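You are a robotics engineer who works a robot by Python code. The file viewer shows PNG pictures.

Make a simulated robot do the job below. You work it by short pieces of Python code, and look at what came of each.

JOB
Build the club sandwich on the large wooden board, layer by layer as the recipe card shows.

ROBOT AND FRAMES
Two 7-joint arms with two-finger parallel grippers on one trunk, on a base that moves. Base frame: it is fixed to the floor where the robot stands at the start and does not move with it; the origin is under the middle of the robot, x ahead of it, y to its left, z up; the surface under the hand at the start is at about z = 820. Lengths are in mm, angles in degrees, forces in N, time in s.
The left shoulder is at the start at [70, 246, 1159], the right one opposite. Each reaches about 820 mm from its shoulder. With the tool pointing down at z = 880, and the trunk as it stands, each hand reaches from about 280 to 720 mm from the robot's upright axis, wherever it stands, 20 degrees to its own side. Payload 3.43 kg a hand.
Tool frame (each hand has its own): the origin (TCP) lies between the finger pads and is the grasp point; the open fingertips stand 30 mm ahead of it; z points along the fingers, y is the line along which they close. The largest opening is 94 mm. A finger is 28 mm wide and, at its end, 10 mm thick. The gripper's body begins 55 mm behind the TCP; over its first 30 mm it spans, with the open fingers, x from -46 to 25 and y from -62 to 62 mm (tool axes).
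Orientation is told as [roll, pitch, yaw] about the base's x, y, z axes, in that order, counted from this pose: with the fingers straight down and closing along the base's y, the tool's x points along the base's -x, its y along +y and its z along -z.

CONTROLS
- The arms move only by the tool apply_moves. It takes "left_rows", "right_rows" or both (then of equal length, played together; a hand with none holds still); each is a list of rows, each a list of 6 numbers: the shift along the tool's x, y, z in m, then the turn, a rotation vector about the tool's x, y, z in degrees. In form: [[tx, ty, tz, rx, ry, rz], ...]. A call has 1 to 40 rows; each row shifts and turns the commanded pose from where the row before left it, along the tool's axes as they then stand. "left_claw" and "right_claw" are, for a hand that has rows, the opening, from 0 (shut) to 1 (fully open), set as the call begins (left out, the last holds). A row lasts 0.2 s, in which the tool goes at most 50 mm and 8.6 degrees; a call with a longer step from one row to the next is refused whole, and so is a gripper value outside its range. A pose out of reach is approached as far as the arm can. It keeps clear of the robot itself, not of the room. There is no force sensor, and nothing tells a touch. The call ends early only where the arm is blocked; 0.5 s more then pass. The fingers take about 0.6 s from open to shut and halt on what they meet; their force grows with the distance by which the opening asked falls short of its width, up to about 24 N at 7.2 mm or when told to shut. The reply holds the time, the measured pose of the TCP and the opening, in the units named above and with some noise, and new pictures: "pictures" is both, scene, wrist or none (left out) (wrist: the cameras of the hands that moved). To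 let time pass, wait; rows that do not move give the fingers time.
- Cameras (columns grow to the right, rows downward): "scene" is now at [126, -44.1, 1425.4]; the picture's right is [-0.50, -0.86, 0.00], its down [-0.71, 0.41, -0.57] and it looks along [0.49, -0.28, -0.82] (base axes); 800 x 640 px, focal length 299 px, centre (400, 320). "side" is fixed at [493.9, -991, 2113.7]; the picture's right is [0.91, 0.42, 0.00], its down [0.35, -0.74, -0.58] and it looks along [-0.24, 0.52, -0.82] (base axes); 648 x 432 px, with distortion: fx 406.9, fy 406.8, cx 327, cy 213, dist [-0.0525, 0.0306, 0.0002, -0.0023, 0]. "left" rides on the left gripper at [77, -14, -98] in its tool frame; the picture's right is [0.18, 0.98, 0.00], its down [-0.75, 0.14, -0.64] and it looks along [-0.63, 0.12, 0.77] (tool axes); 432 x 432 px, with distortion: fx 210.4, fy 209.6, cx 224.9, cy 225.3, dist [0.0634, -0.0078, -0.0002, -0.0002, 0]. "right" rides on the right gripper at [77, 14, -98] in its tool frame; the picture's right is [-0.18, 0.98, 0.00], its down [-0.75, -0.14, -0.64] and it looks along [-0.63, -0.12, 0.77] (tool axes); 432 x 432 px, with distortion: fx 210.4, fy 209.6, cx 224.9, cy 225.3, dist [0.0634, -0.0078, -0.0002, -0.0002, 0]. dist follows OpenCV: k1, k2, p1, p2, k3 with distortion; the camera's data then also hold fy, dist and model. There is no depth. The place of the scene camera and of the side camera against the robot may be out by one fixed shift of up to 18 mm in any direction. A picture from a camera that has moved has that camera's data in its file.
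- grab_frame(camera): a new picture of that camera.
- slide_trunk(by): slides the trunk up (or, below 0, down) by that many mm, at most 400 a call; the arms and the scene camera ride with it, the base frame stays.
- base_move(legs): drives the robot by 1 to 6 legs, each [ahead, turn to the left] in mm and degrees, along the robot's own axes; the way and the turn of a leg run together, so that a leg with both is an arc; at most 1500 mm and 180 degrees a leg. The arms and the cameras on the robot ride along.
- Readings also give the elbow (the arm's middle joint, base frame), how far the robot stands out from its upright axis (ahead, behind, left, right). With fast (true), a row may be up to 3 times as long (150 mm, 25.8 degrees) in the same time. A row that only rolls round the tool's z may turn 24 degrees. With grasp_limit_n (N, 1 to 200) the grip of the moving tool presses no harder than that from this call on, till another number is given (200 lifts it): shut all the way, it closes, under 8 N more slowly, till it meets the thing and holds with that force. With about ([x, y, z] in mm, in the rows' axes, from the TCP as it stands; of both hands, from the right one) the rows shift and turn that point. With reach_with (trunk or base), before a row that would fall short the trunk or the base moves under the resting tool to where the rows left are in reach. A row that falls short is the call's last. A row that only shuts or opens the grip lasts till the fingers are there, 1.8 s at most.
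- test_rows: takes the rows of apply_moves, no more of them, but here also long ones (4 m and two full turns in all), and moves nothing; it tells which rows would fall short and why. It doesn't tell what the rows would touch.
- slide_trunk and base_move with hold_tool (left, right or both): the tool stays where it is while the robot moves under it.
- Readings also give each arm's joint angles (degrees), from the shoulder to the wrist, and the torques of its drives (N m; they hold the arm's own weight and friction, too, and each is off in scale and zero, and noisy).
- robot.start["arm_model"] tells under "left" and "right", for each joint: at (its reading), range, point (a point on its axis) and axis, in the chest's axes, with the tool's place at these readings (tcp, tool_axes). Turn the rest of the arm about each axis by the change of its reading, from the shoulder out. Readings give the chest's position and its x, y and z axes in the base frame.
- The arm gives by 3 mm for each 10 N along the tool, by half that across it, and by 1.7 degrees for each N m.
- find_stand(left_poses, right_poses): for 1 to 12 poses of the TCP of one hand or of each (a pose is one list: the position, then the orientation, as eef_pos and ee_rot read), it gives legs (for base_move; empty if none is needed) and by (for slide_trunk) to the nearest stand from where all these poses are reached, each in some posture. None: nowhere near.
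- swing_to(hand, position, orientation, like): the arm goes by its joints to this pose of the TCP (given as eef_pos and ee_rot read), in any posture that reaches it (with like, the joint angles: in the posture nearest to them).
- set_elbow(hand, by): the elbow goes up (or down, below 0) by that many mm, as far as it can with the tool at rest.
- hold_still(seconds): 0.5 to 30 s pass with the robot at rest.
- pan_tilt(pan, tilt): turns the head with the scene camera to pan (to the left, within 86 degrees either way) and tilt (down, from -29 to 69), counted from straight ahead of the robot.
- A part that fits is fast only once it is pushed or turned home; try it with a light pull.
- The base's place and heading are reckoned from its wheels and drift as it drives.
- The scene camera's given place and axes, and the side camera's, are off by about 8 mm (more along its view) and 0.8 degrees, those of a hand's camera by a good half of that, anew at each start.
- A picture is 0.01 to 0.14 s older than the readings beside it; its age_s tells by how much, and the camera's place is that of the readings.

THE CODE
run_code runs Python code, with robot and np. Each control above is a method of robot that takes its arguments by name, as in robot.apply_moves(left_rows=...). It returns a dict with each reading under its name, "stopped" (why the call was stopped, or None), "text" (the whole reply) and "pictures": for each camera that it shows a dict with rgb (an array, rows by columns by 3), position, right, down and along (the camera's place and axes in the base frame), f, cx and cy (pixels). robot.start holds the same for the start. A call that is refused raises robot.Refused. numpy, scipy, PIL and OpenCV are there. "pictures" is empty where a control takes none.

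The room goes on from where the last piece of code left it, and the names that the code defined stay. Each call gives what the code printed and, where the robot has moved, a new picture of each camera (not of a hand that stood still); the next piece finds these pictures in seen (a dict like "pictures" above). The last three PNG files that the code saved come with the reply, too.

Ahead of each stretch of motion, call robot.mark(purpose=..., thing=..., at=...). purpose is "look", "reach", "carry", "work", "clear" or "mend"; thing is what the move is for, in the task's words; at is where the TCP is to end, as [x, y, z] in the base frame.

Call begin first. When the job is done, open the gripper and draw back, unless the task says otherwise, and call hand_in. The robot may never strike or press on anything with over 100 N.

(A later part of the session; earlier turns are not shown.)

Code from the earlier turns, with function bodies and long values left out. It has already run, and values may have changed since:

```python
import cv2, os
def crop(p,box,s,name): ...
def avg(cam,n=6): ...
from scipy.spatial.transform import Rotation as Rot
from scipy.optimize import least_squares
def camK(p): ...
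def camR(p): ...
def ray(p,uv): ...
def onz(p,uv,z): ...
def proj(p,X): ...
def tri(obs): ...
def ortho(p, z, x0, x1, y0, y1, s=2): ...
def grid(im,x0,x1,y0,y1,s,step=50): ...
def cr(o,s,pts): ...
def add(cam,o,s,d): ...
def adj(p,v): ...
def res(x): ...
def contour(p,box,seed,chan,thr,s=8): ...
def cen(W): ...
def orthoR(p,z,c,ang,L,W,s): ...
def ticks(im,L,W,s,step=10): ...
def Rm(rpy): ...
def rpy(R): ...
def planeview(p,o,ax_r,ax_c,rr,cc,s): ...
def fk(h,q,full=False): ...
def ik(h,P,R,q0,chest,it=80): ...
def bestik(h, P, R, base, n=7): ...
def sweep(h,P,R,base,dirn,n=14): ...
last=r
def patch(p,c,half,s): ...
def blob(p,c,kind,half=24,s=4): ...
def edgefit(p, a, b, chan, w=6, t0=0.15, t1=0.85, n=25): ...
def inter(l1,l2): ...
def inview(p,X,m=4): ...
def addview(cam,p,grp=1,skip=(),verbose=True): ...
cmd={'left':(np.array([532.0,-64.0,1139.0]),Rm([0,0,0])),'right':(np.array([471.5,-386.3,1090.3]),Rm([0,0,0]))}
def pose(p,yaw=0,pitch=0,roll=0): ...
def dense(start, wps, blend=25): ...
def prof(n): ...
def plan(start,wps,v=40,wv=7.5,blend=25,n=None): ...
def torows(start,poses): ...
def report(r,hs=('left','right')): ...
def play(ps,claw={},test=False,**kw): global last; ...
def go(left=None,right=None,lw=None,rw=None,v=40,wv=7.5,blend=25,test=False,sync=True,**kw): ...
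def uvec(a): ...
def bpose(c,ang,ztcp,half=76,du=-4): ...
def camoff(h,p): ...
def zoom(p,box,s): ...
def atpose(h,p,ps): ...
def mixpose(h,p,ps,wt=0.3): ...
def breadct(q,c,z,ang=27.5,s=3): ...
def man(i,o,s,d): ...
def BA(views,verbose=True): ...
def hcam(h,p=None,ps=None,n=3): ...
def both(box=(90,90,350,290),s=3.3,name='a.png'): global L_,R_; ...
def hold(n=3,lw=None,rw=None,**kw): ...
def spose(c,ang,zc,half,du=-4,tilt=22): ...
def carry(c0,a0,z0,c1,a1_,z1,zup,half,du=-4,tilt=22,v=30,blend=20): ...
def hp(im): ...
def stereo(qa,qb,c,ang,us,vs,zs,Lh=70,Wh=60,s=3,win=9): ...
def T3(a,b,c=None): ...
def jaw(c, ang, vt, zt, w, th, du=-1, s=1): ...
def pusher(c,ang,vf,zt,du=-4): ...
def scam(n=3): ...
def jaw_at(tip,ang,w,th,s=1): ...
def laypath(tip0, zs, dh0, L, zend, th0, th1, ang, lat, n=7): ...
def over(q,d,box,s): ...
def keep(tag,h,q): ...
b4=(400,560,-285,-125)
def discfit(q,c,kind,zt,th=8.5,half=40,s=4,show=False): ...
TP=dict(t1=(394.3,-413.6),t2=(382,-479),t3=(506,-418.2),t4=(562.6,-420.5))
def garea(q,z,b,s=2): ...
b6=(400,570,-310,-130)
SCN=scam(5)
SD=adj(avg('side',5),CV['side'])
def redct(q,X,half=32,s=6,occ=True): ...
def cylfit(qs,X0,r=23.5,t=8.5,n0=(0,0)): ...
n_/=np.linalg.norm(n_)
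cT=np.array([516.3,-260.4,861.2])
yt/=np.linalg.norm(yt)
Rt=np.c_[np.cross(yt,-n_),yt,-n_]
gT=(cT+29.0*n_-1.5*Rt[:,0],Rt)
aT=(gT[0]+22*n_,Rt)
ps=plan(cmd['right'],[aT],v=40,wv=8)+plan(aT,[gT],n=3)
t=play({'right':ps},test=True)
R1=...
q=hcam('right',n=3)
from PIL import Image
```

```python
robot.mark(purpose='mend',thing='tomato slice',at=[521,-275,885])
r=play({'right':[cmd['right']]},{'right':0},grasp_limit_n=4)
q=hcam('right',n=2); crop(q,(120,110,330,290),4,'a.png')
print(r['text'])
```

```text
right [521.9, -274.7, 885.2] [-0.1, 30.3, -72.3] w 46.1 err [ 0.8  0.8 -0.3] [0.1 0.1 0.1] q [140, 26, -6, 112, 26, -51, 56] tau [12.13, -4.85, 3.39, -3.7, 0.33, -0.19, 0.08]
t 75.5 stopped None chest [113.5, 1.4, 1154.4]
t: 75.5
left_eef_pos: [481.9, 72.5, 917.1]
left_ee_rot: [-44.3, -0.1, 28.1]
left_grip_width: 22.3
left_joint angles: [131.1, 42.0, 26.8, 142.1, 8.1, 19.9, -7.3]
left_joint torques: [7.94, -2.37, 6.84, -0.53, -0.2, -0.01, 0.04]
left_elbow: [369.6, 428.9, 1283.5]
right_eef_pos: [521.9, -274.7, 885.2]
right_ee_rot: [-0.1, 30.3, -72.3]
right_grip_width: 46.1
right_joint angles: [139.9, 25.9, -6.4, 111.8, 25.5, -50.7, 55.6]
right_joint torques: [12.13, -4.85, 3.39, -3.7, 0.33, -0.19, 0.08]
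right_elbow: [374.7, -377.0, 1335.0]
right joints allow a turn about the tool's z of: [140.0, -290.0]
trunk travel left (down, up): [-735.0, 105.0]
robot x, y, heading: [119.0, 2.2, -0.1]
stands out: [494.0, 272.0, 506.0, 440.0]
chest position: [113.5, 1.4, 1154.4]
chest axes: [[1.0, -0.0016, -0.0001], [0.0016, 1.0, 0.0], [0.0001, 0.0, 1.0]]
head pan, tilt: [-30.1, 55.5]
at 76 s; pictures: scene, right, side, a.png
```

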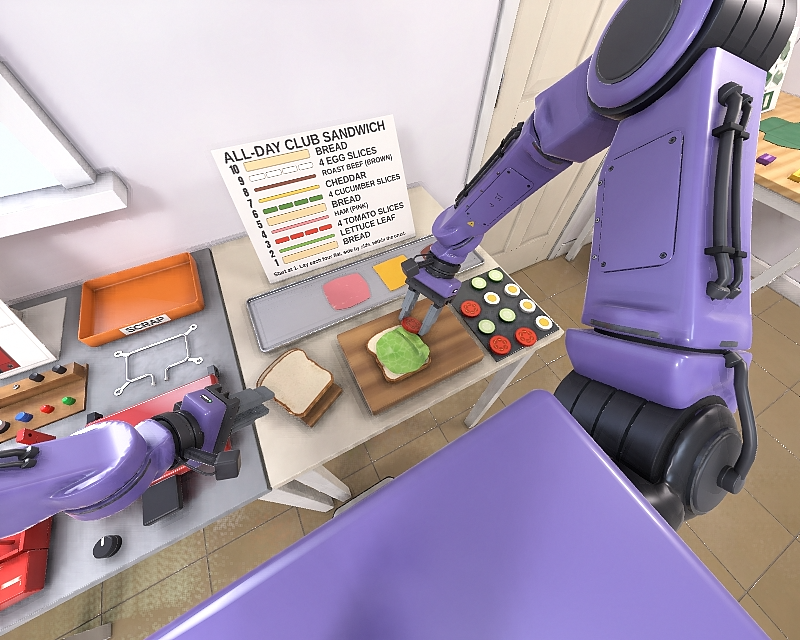

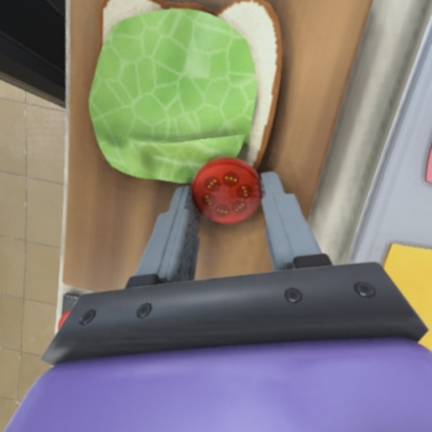

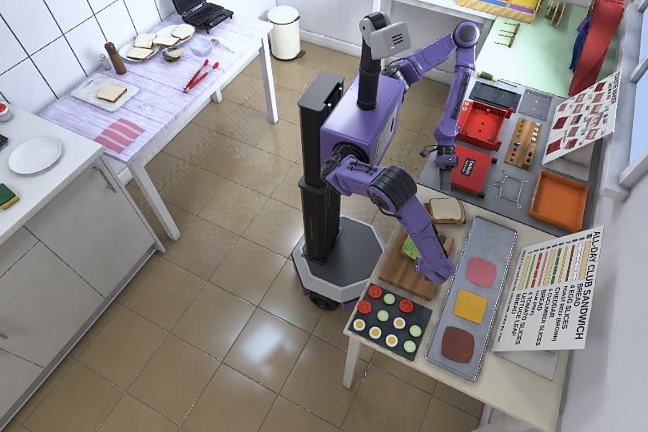

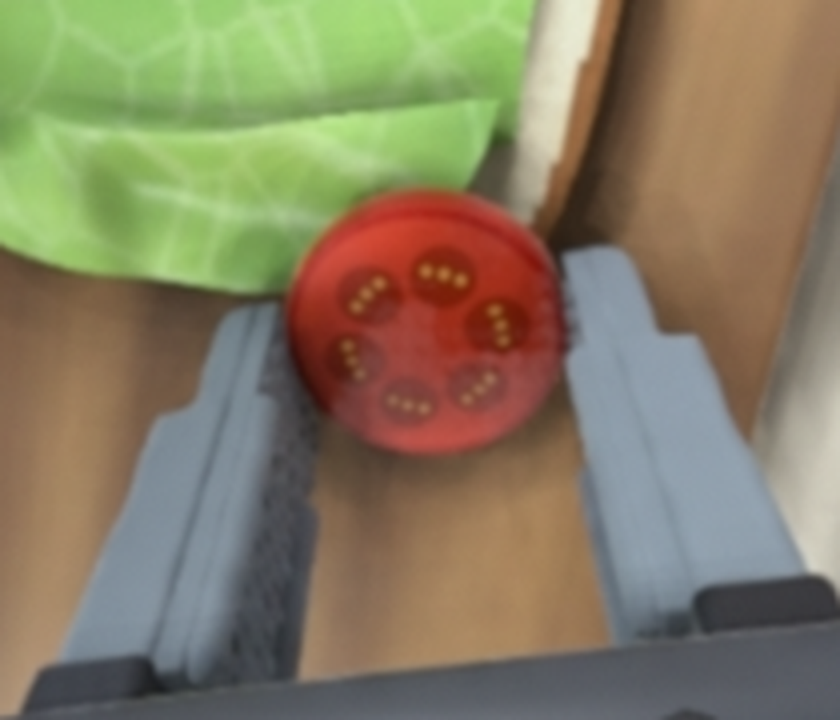

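```python
robot.mark(purpose='carry',thing='tomato slice',at=[508,-178,894])
p0=cmd['right'][0]
go(right=[(p0+22*n_+[0,0,6],cmd['right'][1]),pose((508,-182,922),-65)],v=30,blend=20)
q=hcam('right',n=4); S=scam(4)
crop(q,(60,60,380,320),3,'a.png')
im=grid(ortho(S,859,*b6,4),*b6,4) if False else None
Rr=cmd['right'][1]; X0=cmd['right'][0]+Rr@np.array([1.5,0,28])
x,nn,e=cylfit([q,S],X0); print(x,nn,e, Rr.T@(x[:3]-cmd['right'][0]))
```

```text
right [507.0, -181.9, 920.3] [0.0, 0.1, -65.1] w 46.1 err [-1.   0.1 -1.7] [ 0.1  0.  -0.1] q [154, -12, 8, 127, 24, -31, 71] tau [10.05, 2.79, -0.25, -4.76, 0.06, 0.03, 0.05]
t 77.5 stopped None chest [113.6, 1.3, 1154.4]
[ 506.42794236 -179.83703878  890.59544652    2.2078395    -2.08417275] [-0.03635865 -0.03851604  0.9985963 ] 0.29589712120545647 [ 2.62468887 -0.51066116 31.40455348]
at 77 s; pictures: scene, right, side, a.png
```

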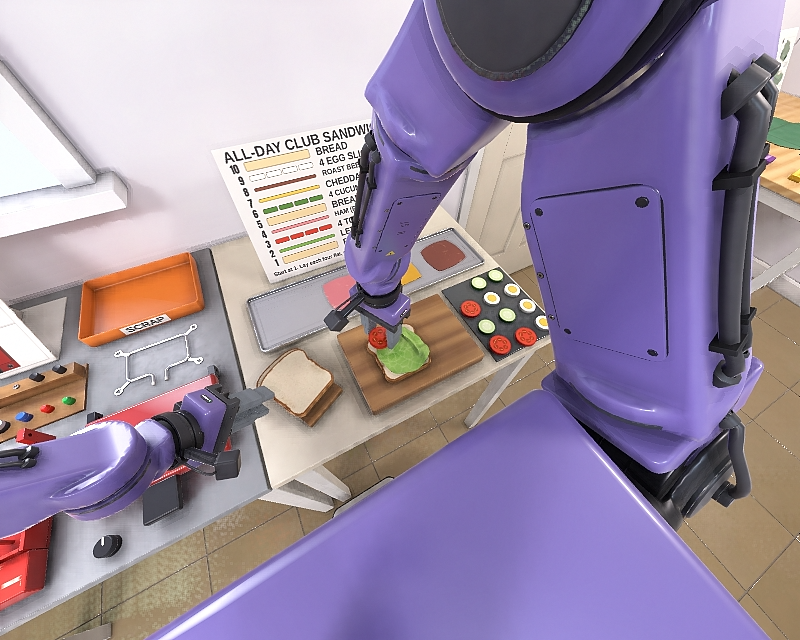

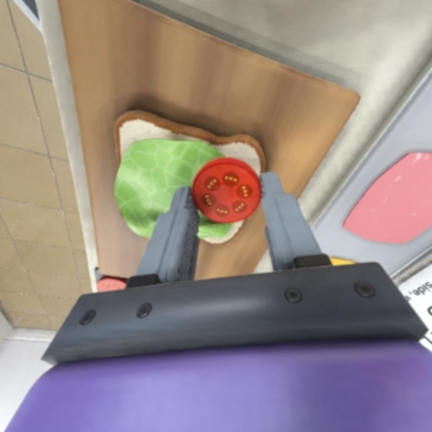

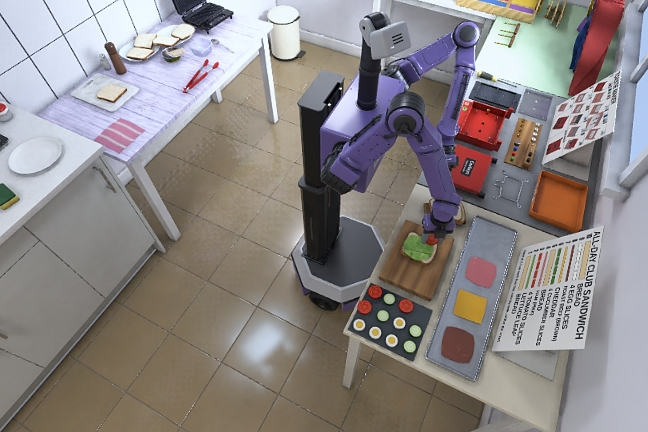

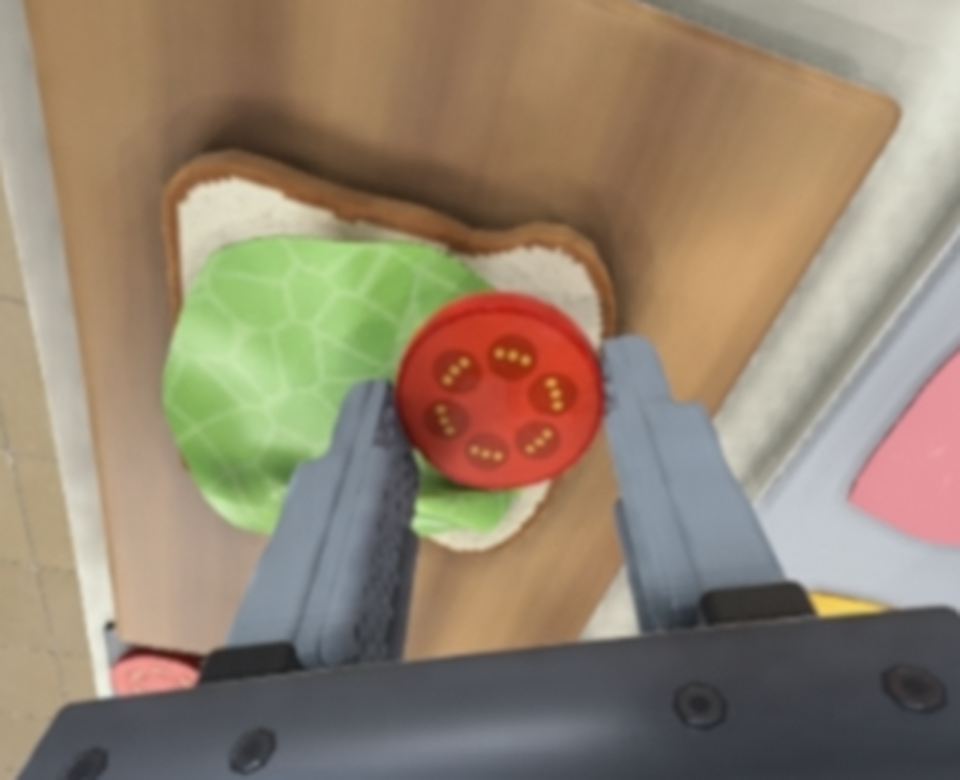

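```python
A=grid(ortho(q,859,*b4,4),*b4,4,step=20); B=grid(ortho(S,859,*b4,4),*b4,4,step=20)
Image.fromarray(np.hstack([A,B])).save('a.png')
for i in range(3):
    g=robot.grab_frame(camera='right'); print(g['right_eef_pos'] if 'right_eef_pos' in g else g.keys())
```

```text
dict_keys(['stopped', 'text', 'taken', 'pictures'])
dict_keys(['stopped', 'text', 'taken', 'pictures'])
dict_keys(['stopped', 'text', 'taken', 'pictures'])
at 77 s; pictures: a.png
```

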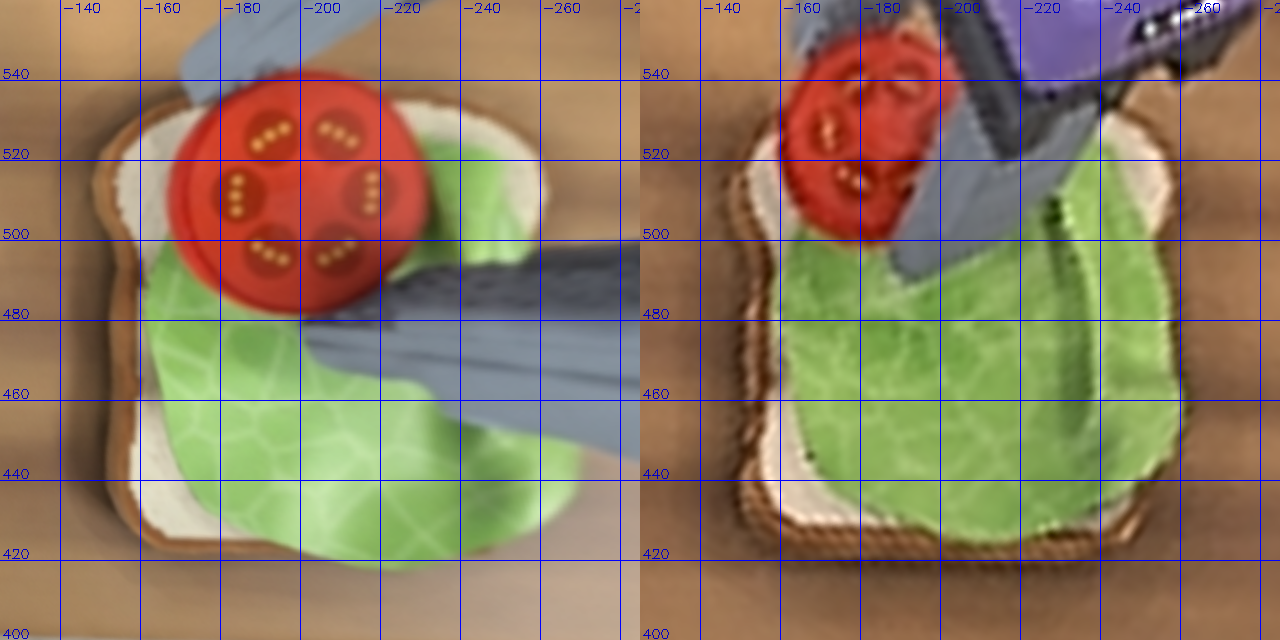

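```python
robot.mark(purpose='carry',thing='tomato slice',at=[508.6,-182.6,895])
go(right=[pose((508.6,-182.6,895.3),-65)],v=16)
q=hcam('right',n=2); crop(q,(100,90,340,290),3.5,'a.png')
```

```text
right [507.9, -181.3, 896.5] [0.0, 0.2, -65.1] w 46.1 err [-0.7  1.3  1.2] [ 0.2  0.1 -0.1] q [149, -12, 7, 126, 23, -26, 69] tau [11.26, 2.74, 0.54, -3.65, 0.05, 0.12, 0.08]
t 78.4 stopped None chest [113.7, 0.9, 1154.2]
at 78 s; pictures: scene, right, side, a.png
```

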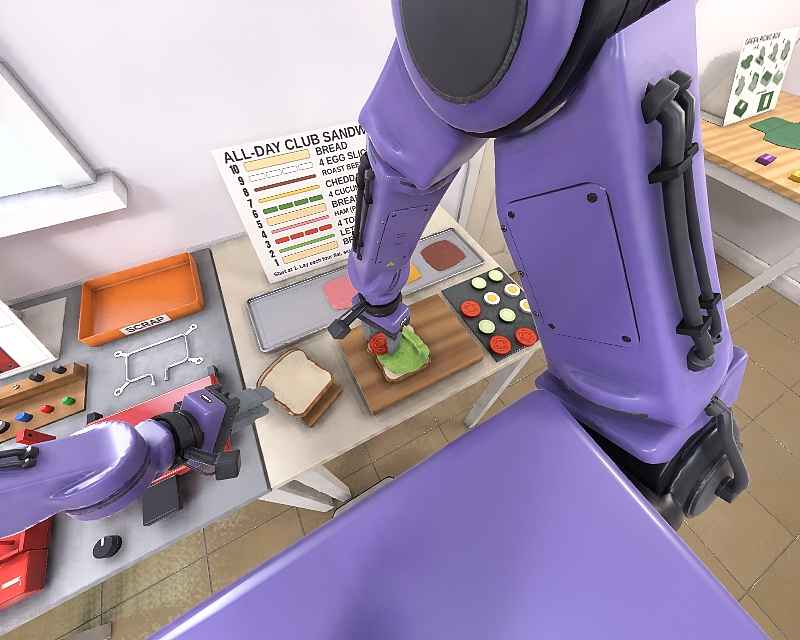

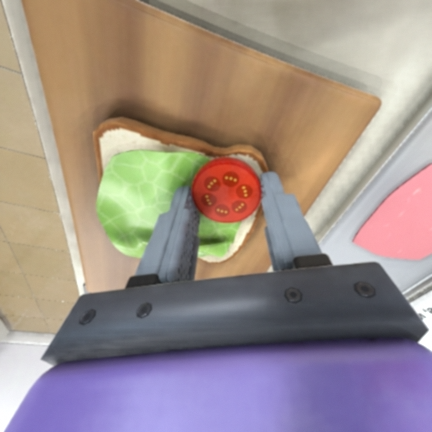

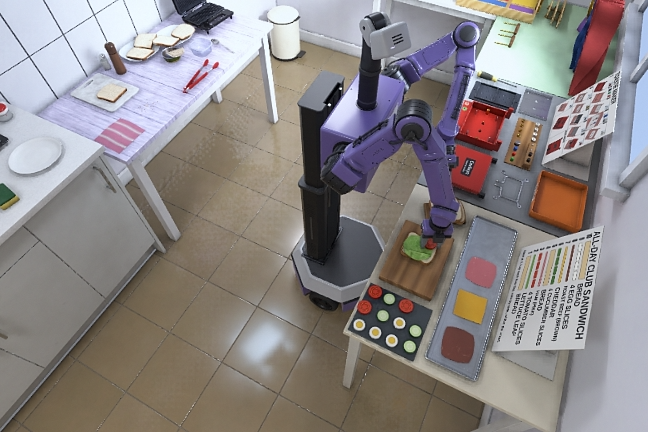

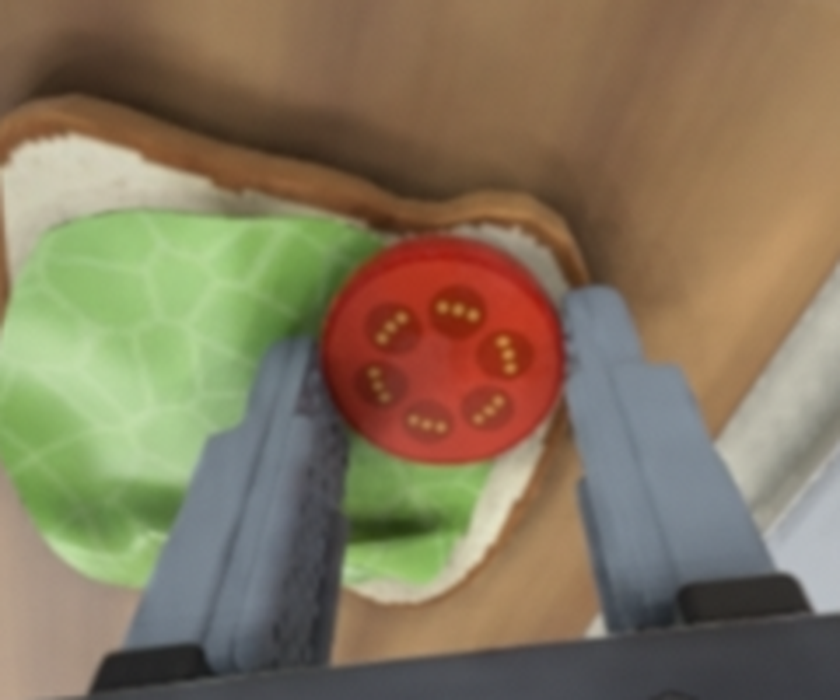

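```python
robot.mark(purpose='clear',thing='tomato slice',at=[508.6,-182.6,925])
play({'right':[cmd['right']]},{'right':55},grasp_limit_n=200)
print(TP)
robot.mark(purpose='reach',thing='tomato slice',at=[506.4,-418,857.3])
go(right=[pose((508.6,-182.6,930),-65),pose((507,-330,935),-25),pose((506.4,-418,915),0),pose((506.4,-418,885),0)],v=45,blend=25)
q=hcam('right',n=3); S=scam(3)
print(discfit(q,(506.4,-418),'t',832))
print(cylfit([S],np.array([507,-180,865.])))
print(discfit(S,(507,-180),'t',869.5))
crop(q,(100,90,340,290),3.5,'a.png')
Image.fromarray(grid(ortho(S,861,*b4,4),*b4,4,step=20)).save('b.png')
```

```text
right [507.9, -181.2, 896.5] [0.0, 0.2, -65.1] w 55.1 err [-0.7  1.4  1.2] [ 0.2  0.1 -0.1] q [149, -12, 7, 126, 23, -26, 69] tau [11.09, 1.75, 0.22, -3.75, 0.07, 0.08, 0.08]
t 78.9 stopped None chest [113.9, 0.8, 1154.2]
{'t1': (394.3, -413.6), 't2': (382, -479), 't3': (506, -418.2), 't4': (562.6, -420.5)}
right [506.4, -416.8, 884.5] [0.0, 0.0, -0.3] w 55.1 err [ 0.   1.2 -0.5] [ 0.   0.  -0.3] q [150, 28, -19, 118, -22, -32, 4] tau [9.99, -7.59, 3.2, -4.36, 0.07, 0.12, 0.13]
t 81.8 stopped None chest [114.4, 1.5, 1156.5]
(array([ 505.93755783, -418.47013591,   23.12525833]), np.float64(0.26160524718953937), 60)
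(array([ 519.49648805, -181.34403379,  846.14636158,    3.9884991 ,
         -3.23695314]), array([-0.05641984, -0.06951923,  0.99598387]), np.float64(0.1791548532286228))
(array([ 509.18559952, -177.21566806,   22.58233978]), np.float64(0.5277906864014614), 60)
at 82 s; pictures: scene, right, side, a.png, b.png
```

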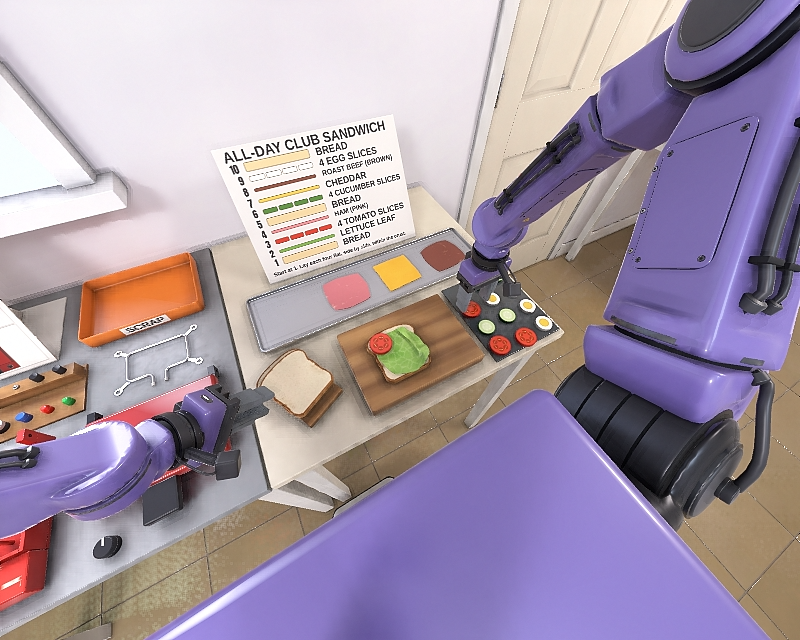

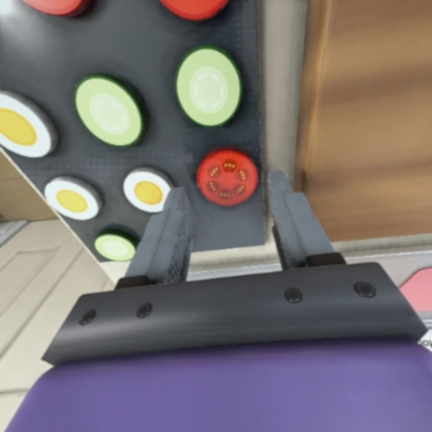

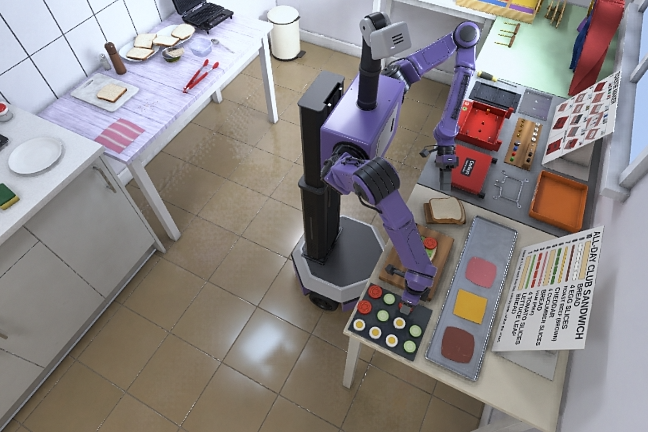

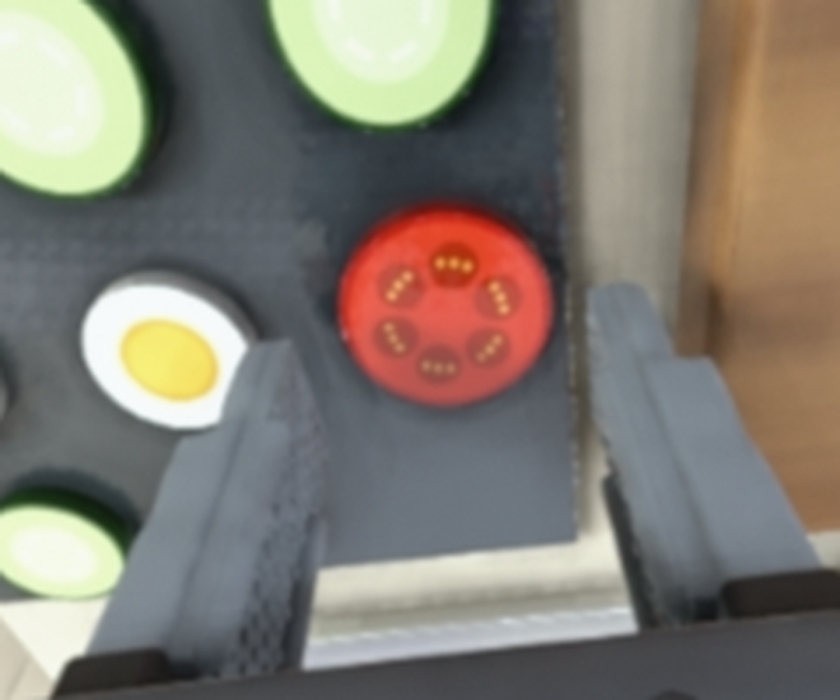

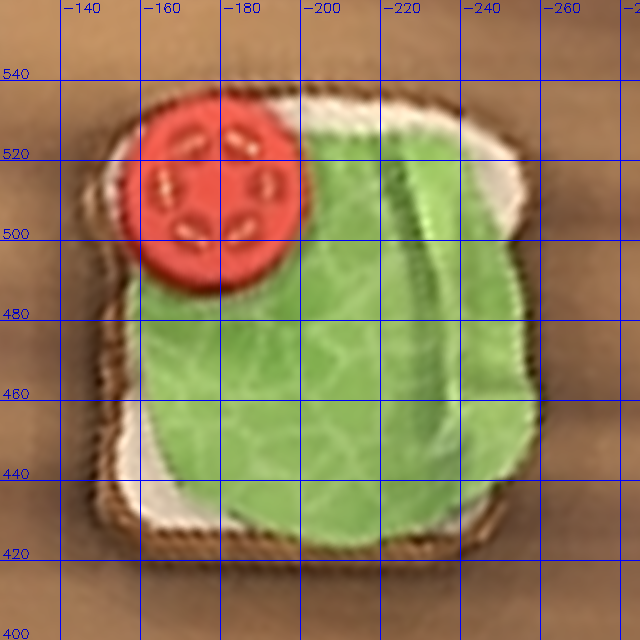

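```python
go(right=[pose((506,-418.4,857.3),0)],v=18)
play({'right':[cmd['right']]},{'right':0},grasp_limit_n=4)
assert 44<last['right_grip_width']<48
robot.mark(purpose='carry',thing='tomato slice',at=[454.6,-179,895])
go(right=[pose((506,-418.4,925),0),pose((470,-250,932),0),pose((454.6,-179.5,925),0),pose((454.6,-179.5,908),0)],v=42,blend=25)
q=hcam('right',n=3); S=scam(3)
Rr=cmd['right'][1]; X0=cmd['right'][0]+Rr@np.array([0,0,30])
print(discfit(q,X0[:2],'t',X0[2]+4.5)); print(discfit(q,(507,-179),'t',869.5))
A=grid(ortho(q,859,*b4,4),*b4,4,step=20); B=grid(ortho(S,859,*b4,4),*b4,4,step=20)
Image.fromarray(np.hstack([A,B])).save('a.png')
```

```text
right [506.0, -417.4, 857.0] [0.0, 0.0, -0.4] w 55.1 err [ 0.   1.  -0.3] [ 0.   0.  -0.4] q [145, 29, -18, 116, -23, -27, 4] tau [10.26, -6.59, 2.57, -3.39, -0.01, 0.09, 0.05]
t 82.6 stopped None chest [114.1, 1.1, 1156.6]
right [505.8, -417.2, 857.1] [0.0, 0.0, -0.2] w 46.0 err [-0.2  1.2 -0.2] [ 0.   0.  -0.2] q [145, 29, -18, 116, -23, -27, 3] tau [11.06, -6.2, 2.65, -3.97, 0.01, -0.08, 0.05]
t 83.6 stopped None chest [114.0, 1.3, 1156.6]
right [454.7, -179.0, 906.7] [0.0, 0.0, -0.1] w 46.0 err [ 0.1  0.5 -1.3] [ 0.   0.  -0.1] q [155, -2, 14, 137, -6, -21, 30] tau [8.79, 1.88, 1.01, -3.9, -0.03, 0.11, 0.05]
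t 86.0 stopped None chest [114.1, 1.2, 1156.3]
(array([ 454.70338585, -179.87106291,   22.91125966]), np.float64(0.23070975232723967), 55)
(array([ 509.61091592, -177.98039332,   23.17787194]), np.float64(0.3413982706816263), 59)
at 86 s; pictures: scene, right, side, a.png
```

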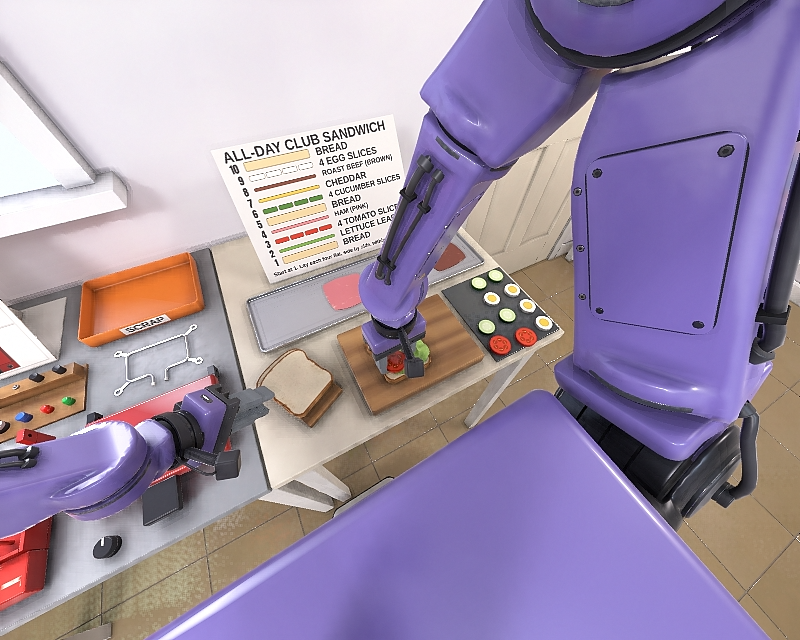

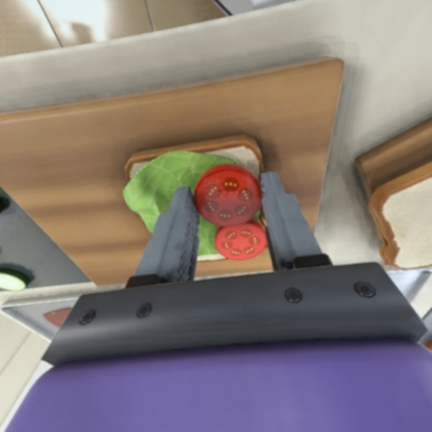

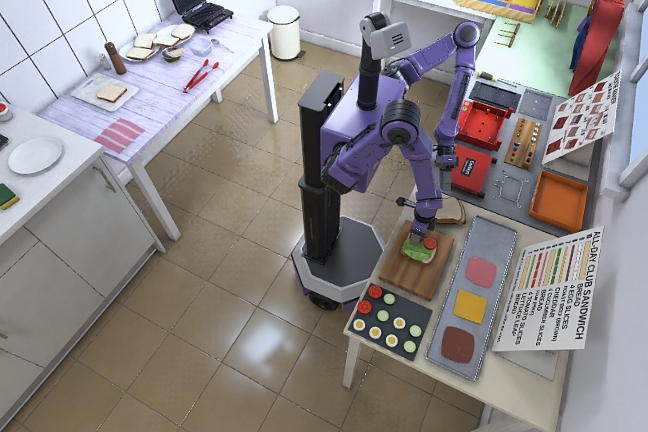

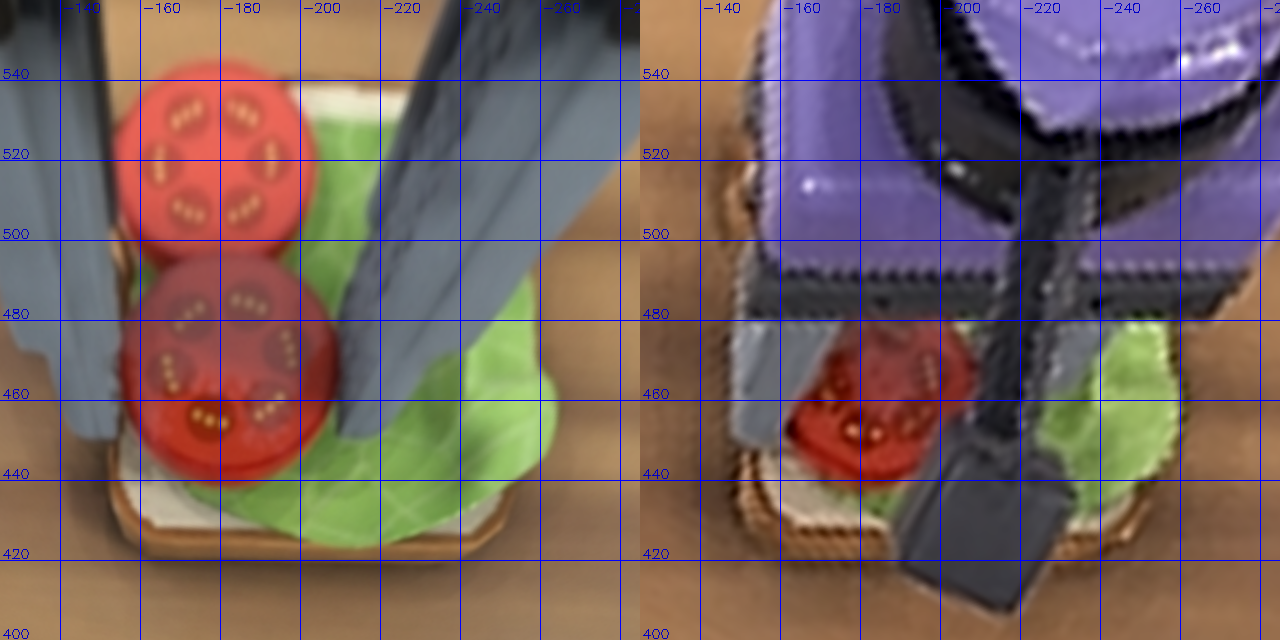

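```python
go(right=[pose((455.8,-178.2,895.0),0)],v=14)
robot.mark(purpose='clear',thing='tomato slice',at=[455.8,-178.2,925])
play({'right':[cmd['right']]},{'right':55},grasp_limit_n=200)
robot.mark(purpose='reach',thing='tomato slice',at=[394.3,-413.6,857.3])
go(right=[pose((455.8,-178.2,930),0),pose((415,-340,935),-30),pose((394.3,-413.6,915),-47),pose((394.3,-413.6,885),-47)],v=45,blend=25)
q=hcam('right',n=3); S=scam(3)
print(discfit(q,(394.3,-413.6),'t',832))
print(discfit(S,(507,-180),'t',869.5),discfit(S,(456,-178),'t',869.5))
crop(q,(100,90,340,290),3.5,'a.png')
Image.fromarray(grid(ortho(S,861,*b4,4),*b4,4,step=20)).save('b.png')
```

```text
right [454.0, -177.4, 895.0] [0.0, 0.0, 0.1] w 46.0 err [-1.8  0.8  0. ] [0.  0.  0.1] q [153, -3, 13, 137, -7, -19, 29] tau [9.1, 1.11, 1.19, -3.48, -0.02, 0.1, 0.05]
t 86.7 stopped None chest [113.9, 1.4, 1156.3]
right [454.1, -177.5, 894.8] [0.0, 0.0, 0.1] w 55.3 err [-1.7  0.7 -0.2] [0.  0.  0.1] q [153, -3, 13, 137, -7, -19, 29] tau [9.09, 1.36, 1.14, -3.58, 0.03, 0.02, 0.09]
t 87.2 stopped None chest [114.0, 1.4, 1156.3]
right [431.8, -280.7, 932.9] [0.0, 0.1, -18.8] w 55.3 err [ 37.5 132.9  47.9] [ 0.1  0.1 28.2] q [165, 6, -7, 144, -6, -24, 28] tau [7.18, -2.4, 1.53, -4.0, 0.13, 0.04, 0.14]
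t 88.8 stopped None chest [114.2, 1.9, 1156.3]
!!! t: 88.8
left_eef_pos: [481.9, 73.1, 917.0]
left_ee_rot: [-44.3, 0.0, 28.1]
left_grip_width: 22.3
left_joint angles: [131.0, 42.0, 26.8, 142.1, 8.1, 20.0, -7.4]
left_joint torques: [8.27, -2.96, 6.88, -0.15, -0.21, -0.12, 0.09]
left_elbow: [369.6, 428.9, 1283.5]
right_eef_pos: [431.8, -280.7, 932.9]
right_ee_rot: [0.0, 0.1, -18.8]
right_grip_width: 55.3
right_joint angles: [165.1, 6.3, -7.0, 144.0, -5.5, -24.3, 27.5]
right_joint torques: [7.18, -2.4, 1.53, -4.0, 0.13, 0.04, 0.14]
right_elbow: [284.5, -280.7, 1425.2]
right hand out of reach, approached as far as the arm can: row 5 (row 5: joint 4 at its end (1 is at the shoulder); short by 28.0 mm and 5.0 degrees)
right joints allow a turn about the tool's z of: [140.0, -270.0]
trunk travel left (down, up): [-735.0, 105.0]
robot x, y, heading: [119.0, 2.2, -0.1]
stands out: [396.0, 272.0, 507.0, 335.0]
chest position: [114.2, 1.9, 1156.3]
chest axes: [[1.0, -0.0016, -0.0002], [0.0016, 1.0, -0.0006], [0.0002, 0.0006, 1.0]]
head pan, tilt: [-30.1, 55.5]
Traceback (most recent call last):
  File "code71", line 5, in <module>
    go(right=[pose((455.8,-178.2,930),0),pose((415,-340,935),-30),pose((394.3,-413.6,915),-47),pose((394.3,-413.6,885),-47)],v=45,blend=25)
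    ~~^^^^^^^^^^^^^^^^^^^^^^^^^^^^^^^^^^^^^^^^^^^^^^^^^^^^^^^^^^^^^^^^^^^^^^^^^^^^^^^^^^^^^^^^^^^^^^^^^^^^^^^^^^^^^^^^^^^^^^^^^^^^^^^^^^^^^
  File "code15", line 71, in go
    return play(ps,{'left':lw,'right':rw},test,**kw)
  File "code15", line 64, in play
    if r['stopped'] or 'short' in r['text']: print('!!!',r['text']); raise RuntimeError('stopped')
                                                                     ^^^^^^^^^^^^^^^^^^^^^^^^^^^^^
RuntimeError: stopped
at 89 s; pictures: scene, right, side
```

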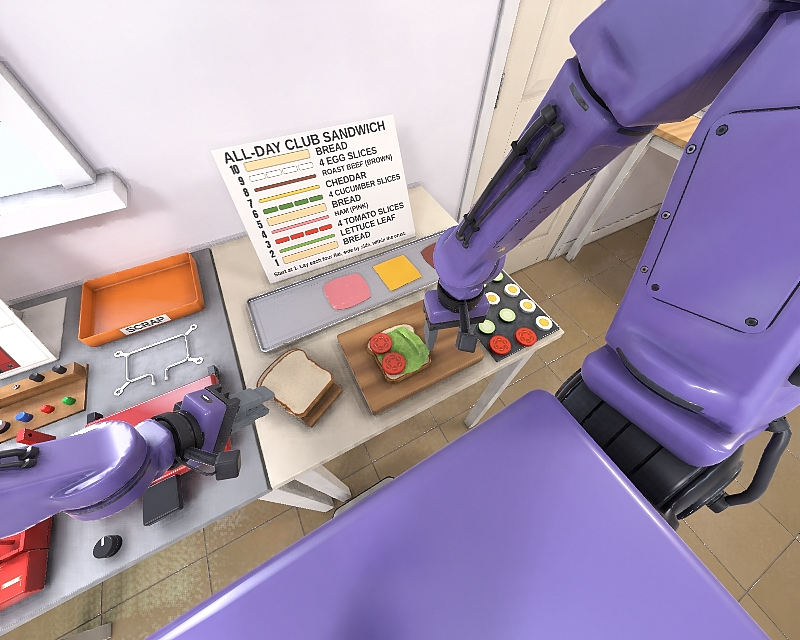

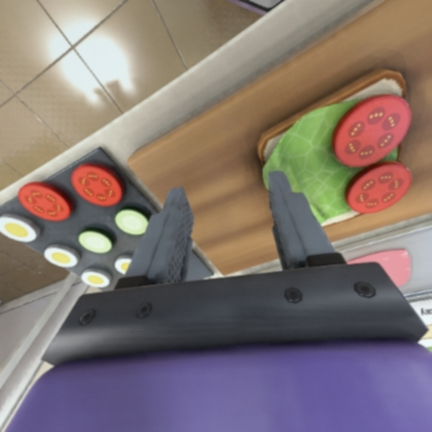

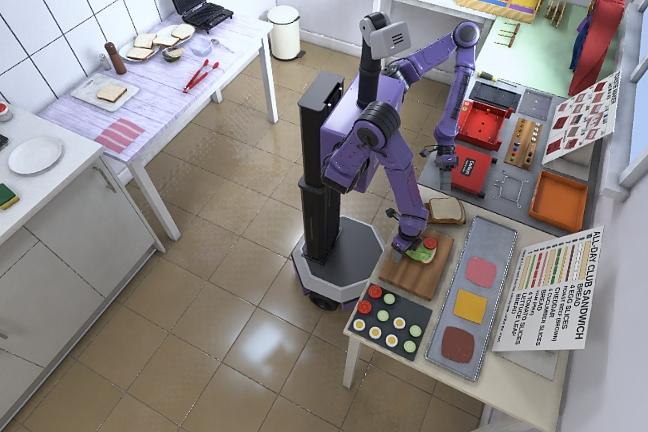

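```python
cmd['right']=(np.array(last['right_eef_pos']),Rm(last['right_ee_rot']))
S=scam(3); q=hcam('right',n=3)
print(discfit(S,(507,-180),'t',869.5),discfit(S,(456,-178),'t',869.5))
print(discfit(q,(507,-180),'t',869.5),discfit(q,(456,-178),'t',869.5))
print(cylfit([q],np.array([456,-178,865.])))
A=grid(ortho(q,861,*b4,4),*b4,4,step=20); B=grid(ortho(S,861,*b4,4),*b4,4,step=20)
Image.fromarray(np.hstack([A,B])).save('a.png')
wp=[pose((432,-360,925),-35),pose((394.3,-413.6,905),-47),pose((394.3,-413.6,885),-47)]
go(right=wp,v=45,test=True)
go(right=wp+[pose((394.3,-413.6,857),-47),pose((394.3,-413.6,905),-47),pose((450,-360,925),-52),pose((506,-228,925),-60)],v=45,test=True)
```

```text
(array([ 509.49244253, -177.46420119,   22.29553188]), np.float64(0.627244937450671), 60) (array([ 456.36557697, -177.71469594,   22.70275244]), np.float64(0.4162851422330487), 60)
(array([ 507.98641608, -177.69640169,   22.9627096 ]), np.float64(0.3230507278981438), 60) (array([ 455.61507603, -177.85953183,   22.93999859]), np.float64(0.2657503638532255), 60)
(array([ 458.84488372, -175.63812335,  859.71986355,   -2.93640084,
          2.54484737]), array([0.04438193, 0.05121059, 0.99770122]), np.float64(0.587638772071866))
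6 rows: every row is in reach
12 rows: every row is in reach
at 89 s; pictures: scene, side, a.png
```

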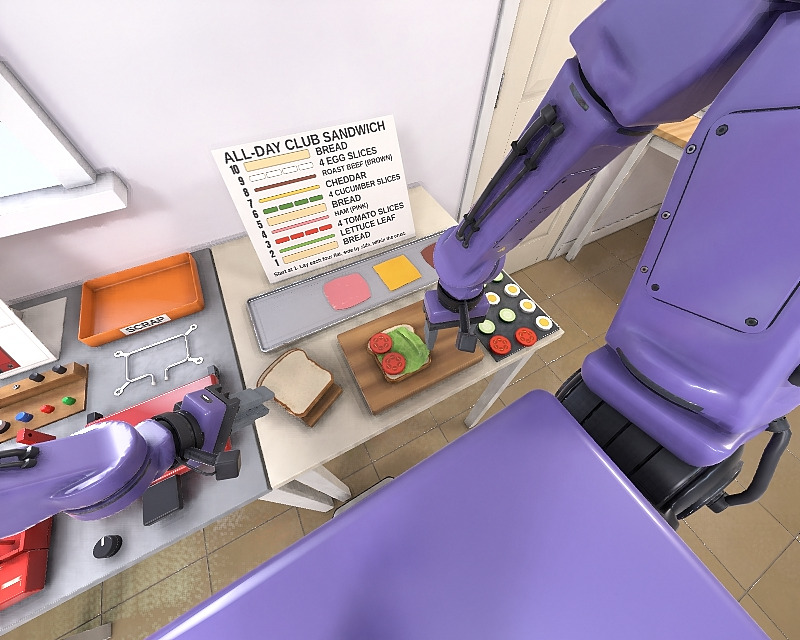

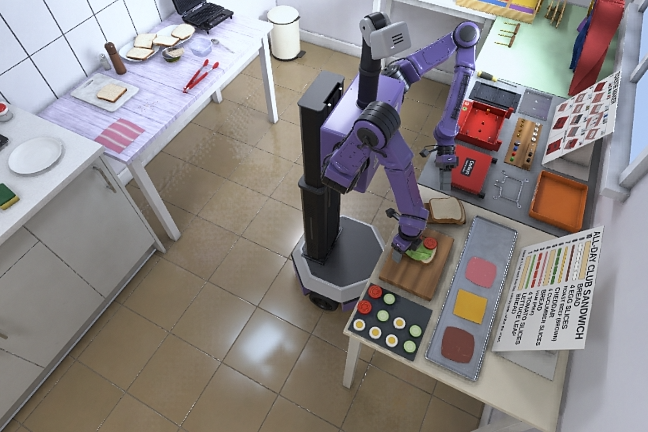

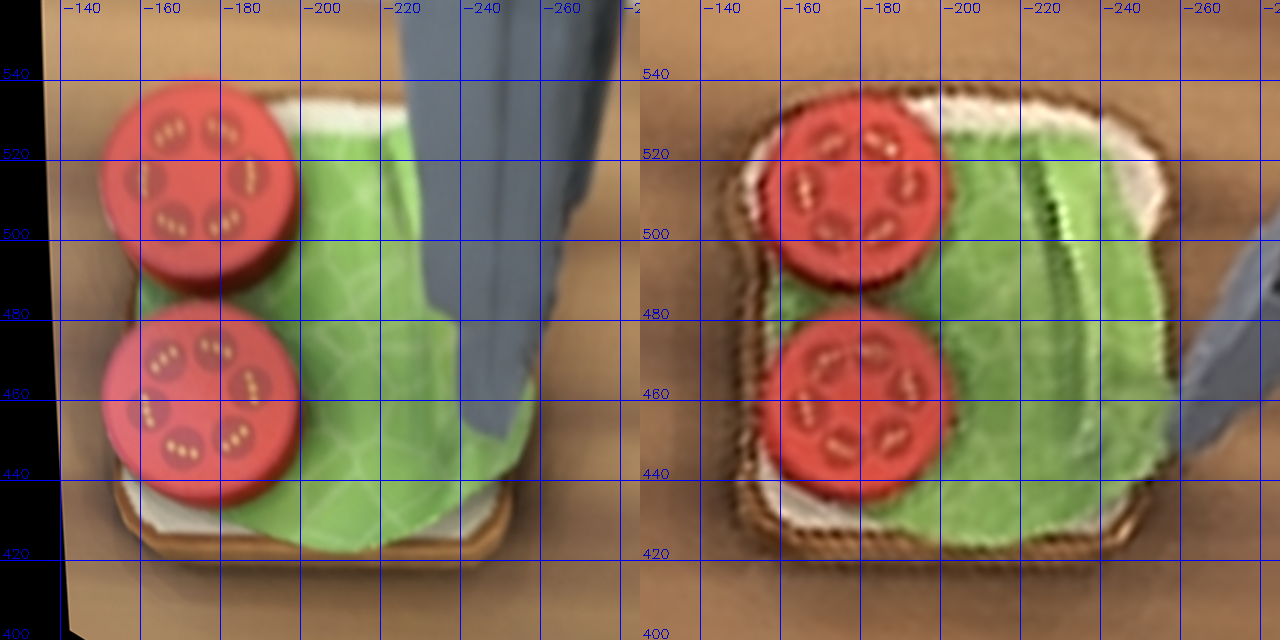

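```python
robot.mark(purpose='reach',thing='tomato slice',at=[394.3,-413.6,857.3])
go(right=wp,v=45)
q=hcam('right',n=3)
print(discfit(q,(394.3,-413.6),'t',832))
crop(q,(100,90,340,290),3.5,'a.png')
```

```text
right [394.3, -413.0, 885.4] [-0.3, 0.1, -47.1] w 55.3 err [0.  0.6 0.4] [-0.1  0.3 -0.1] q [158, 20, -34, 138, -10, -16, 25] tau [7.73, -7.14, 1.72, -2.85, 0.07, 0.13, 0.14]
t 90.5 stopped None chest [113.7, 0.9, 1154.7]
(array([ 393.24356516, -413.91093705,   23.23792639]), np.float64(0.23029448909681172), 60)
at 90 s; pictures: scene, right, side, a.png
```

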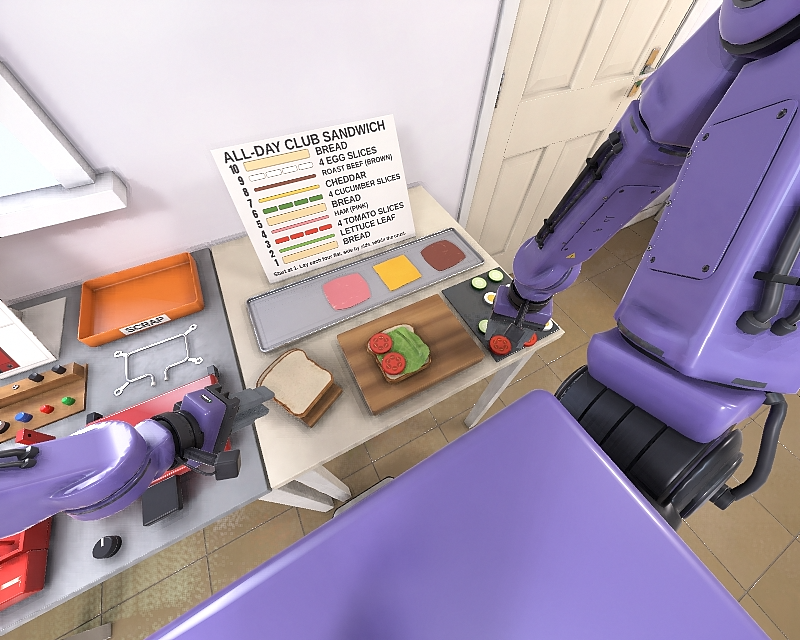

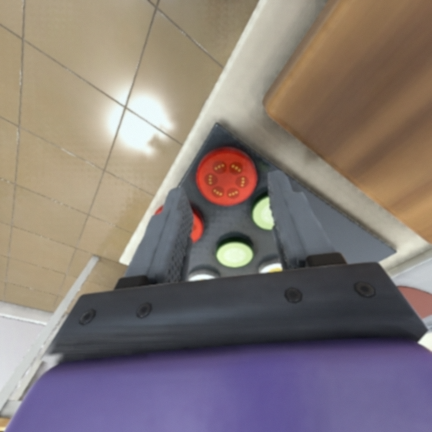

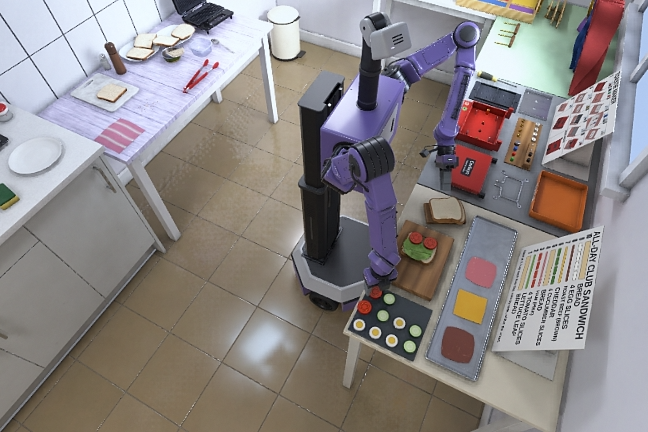

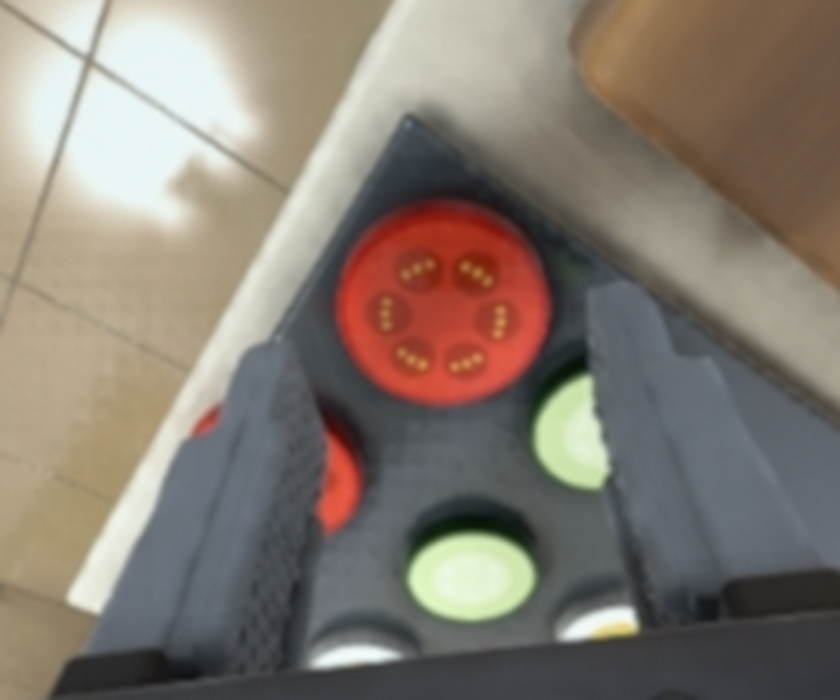

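```python
go(right=[pose((393.5,-413.9,857.2),-47)],v=18)
play({'right':[cmd['right']]},{'right':0},grasp_limit_n=4)
assert 44<last['right_grip_width']<48
robot.mark(purpose='carry',thing='tomato slice',at=[507,-226,897])
wp=[pose((393.5,-413.9,905),-47),pose((450,-360,925),-52),pose((507,-226,928),-60),pose((507,-225.5,910),-60)]
assert 'every row' in go(right=wp,v=42,test=True)
go(right=wp,v=42)
q=hcam('right',n=3); S=scam(3)
Rr=cmd['right'][1]; X0=cmd['right'][0]+Rr@np.array([0,0,30])
print(discfit(q,X0[:2],'t',X0[2]+4.5)); print(discfit(q,(507,-179),'t',869.5),discfit(q,(456,-178),'t',869.5))
crop(q,(80,60,340,290),3.5,'a.png')
```

```text
right [393.6, -413.0, 857.0] [-0.3, 0.1, -47.1] w 55.3 err [ 0.1  0.9 -0.2] [-0.1  0.3 -0.1] q [152, 22, -33, 136, -11, -10, 24] tau [7.61, -6.3, 0.99, -2.68, 0.0, 0.08, 0.06]
t 91.2 stopped None chest [113.9, 0.8, 1154.7]
right [393.9, -413.8, 858.9] [-0.3, 0.1, -47.1] w 45.9 err [0.4 0.1 1.7] [-0.1  0.3 -0.1] q [152, 22, -33, 136, -11, -10, 24] tau [7.68, -5.88, 1.32, -2.07, 0.05, -0.02, 0.11]
t 92.4 stopped None chest [113.5, 1.1, 1154.7]
9 rows: every row is in reach
right [507.3, -225.5, 909.9] [0.0, 0.0, -60.3] w 45.9 err [ 0.3  0.  -0.1] [ 0.   0.  -0.3] q [152, -6, 2, 128, 19, -28, 61] tau [10.6, 0.9, 0.32, -4.02, 0.0, 0.14, 0.07]
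t 94.7 stopped None chest [113.9, 0.7, 1154.7]
(array([ 507.23013426, -226.19134037,   22.80631151]), np.float64(0.14823594188276878), 60)
(array([ 506.99376086, -177.34776342,   23.38900902]), np.float64(0.11667709679190885), 60) (array([ 454.22299751, -177.99531479,   23.32827346]), np.float64(0.11795477681762634), 60)
at 95 s; pictures: scene, right, side, a.png
```

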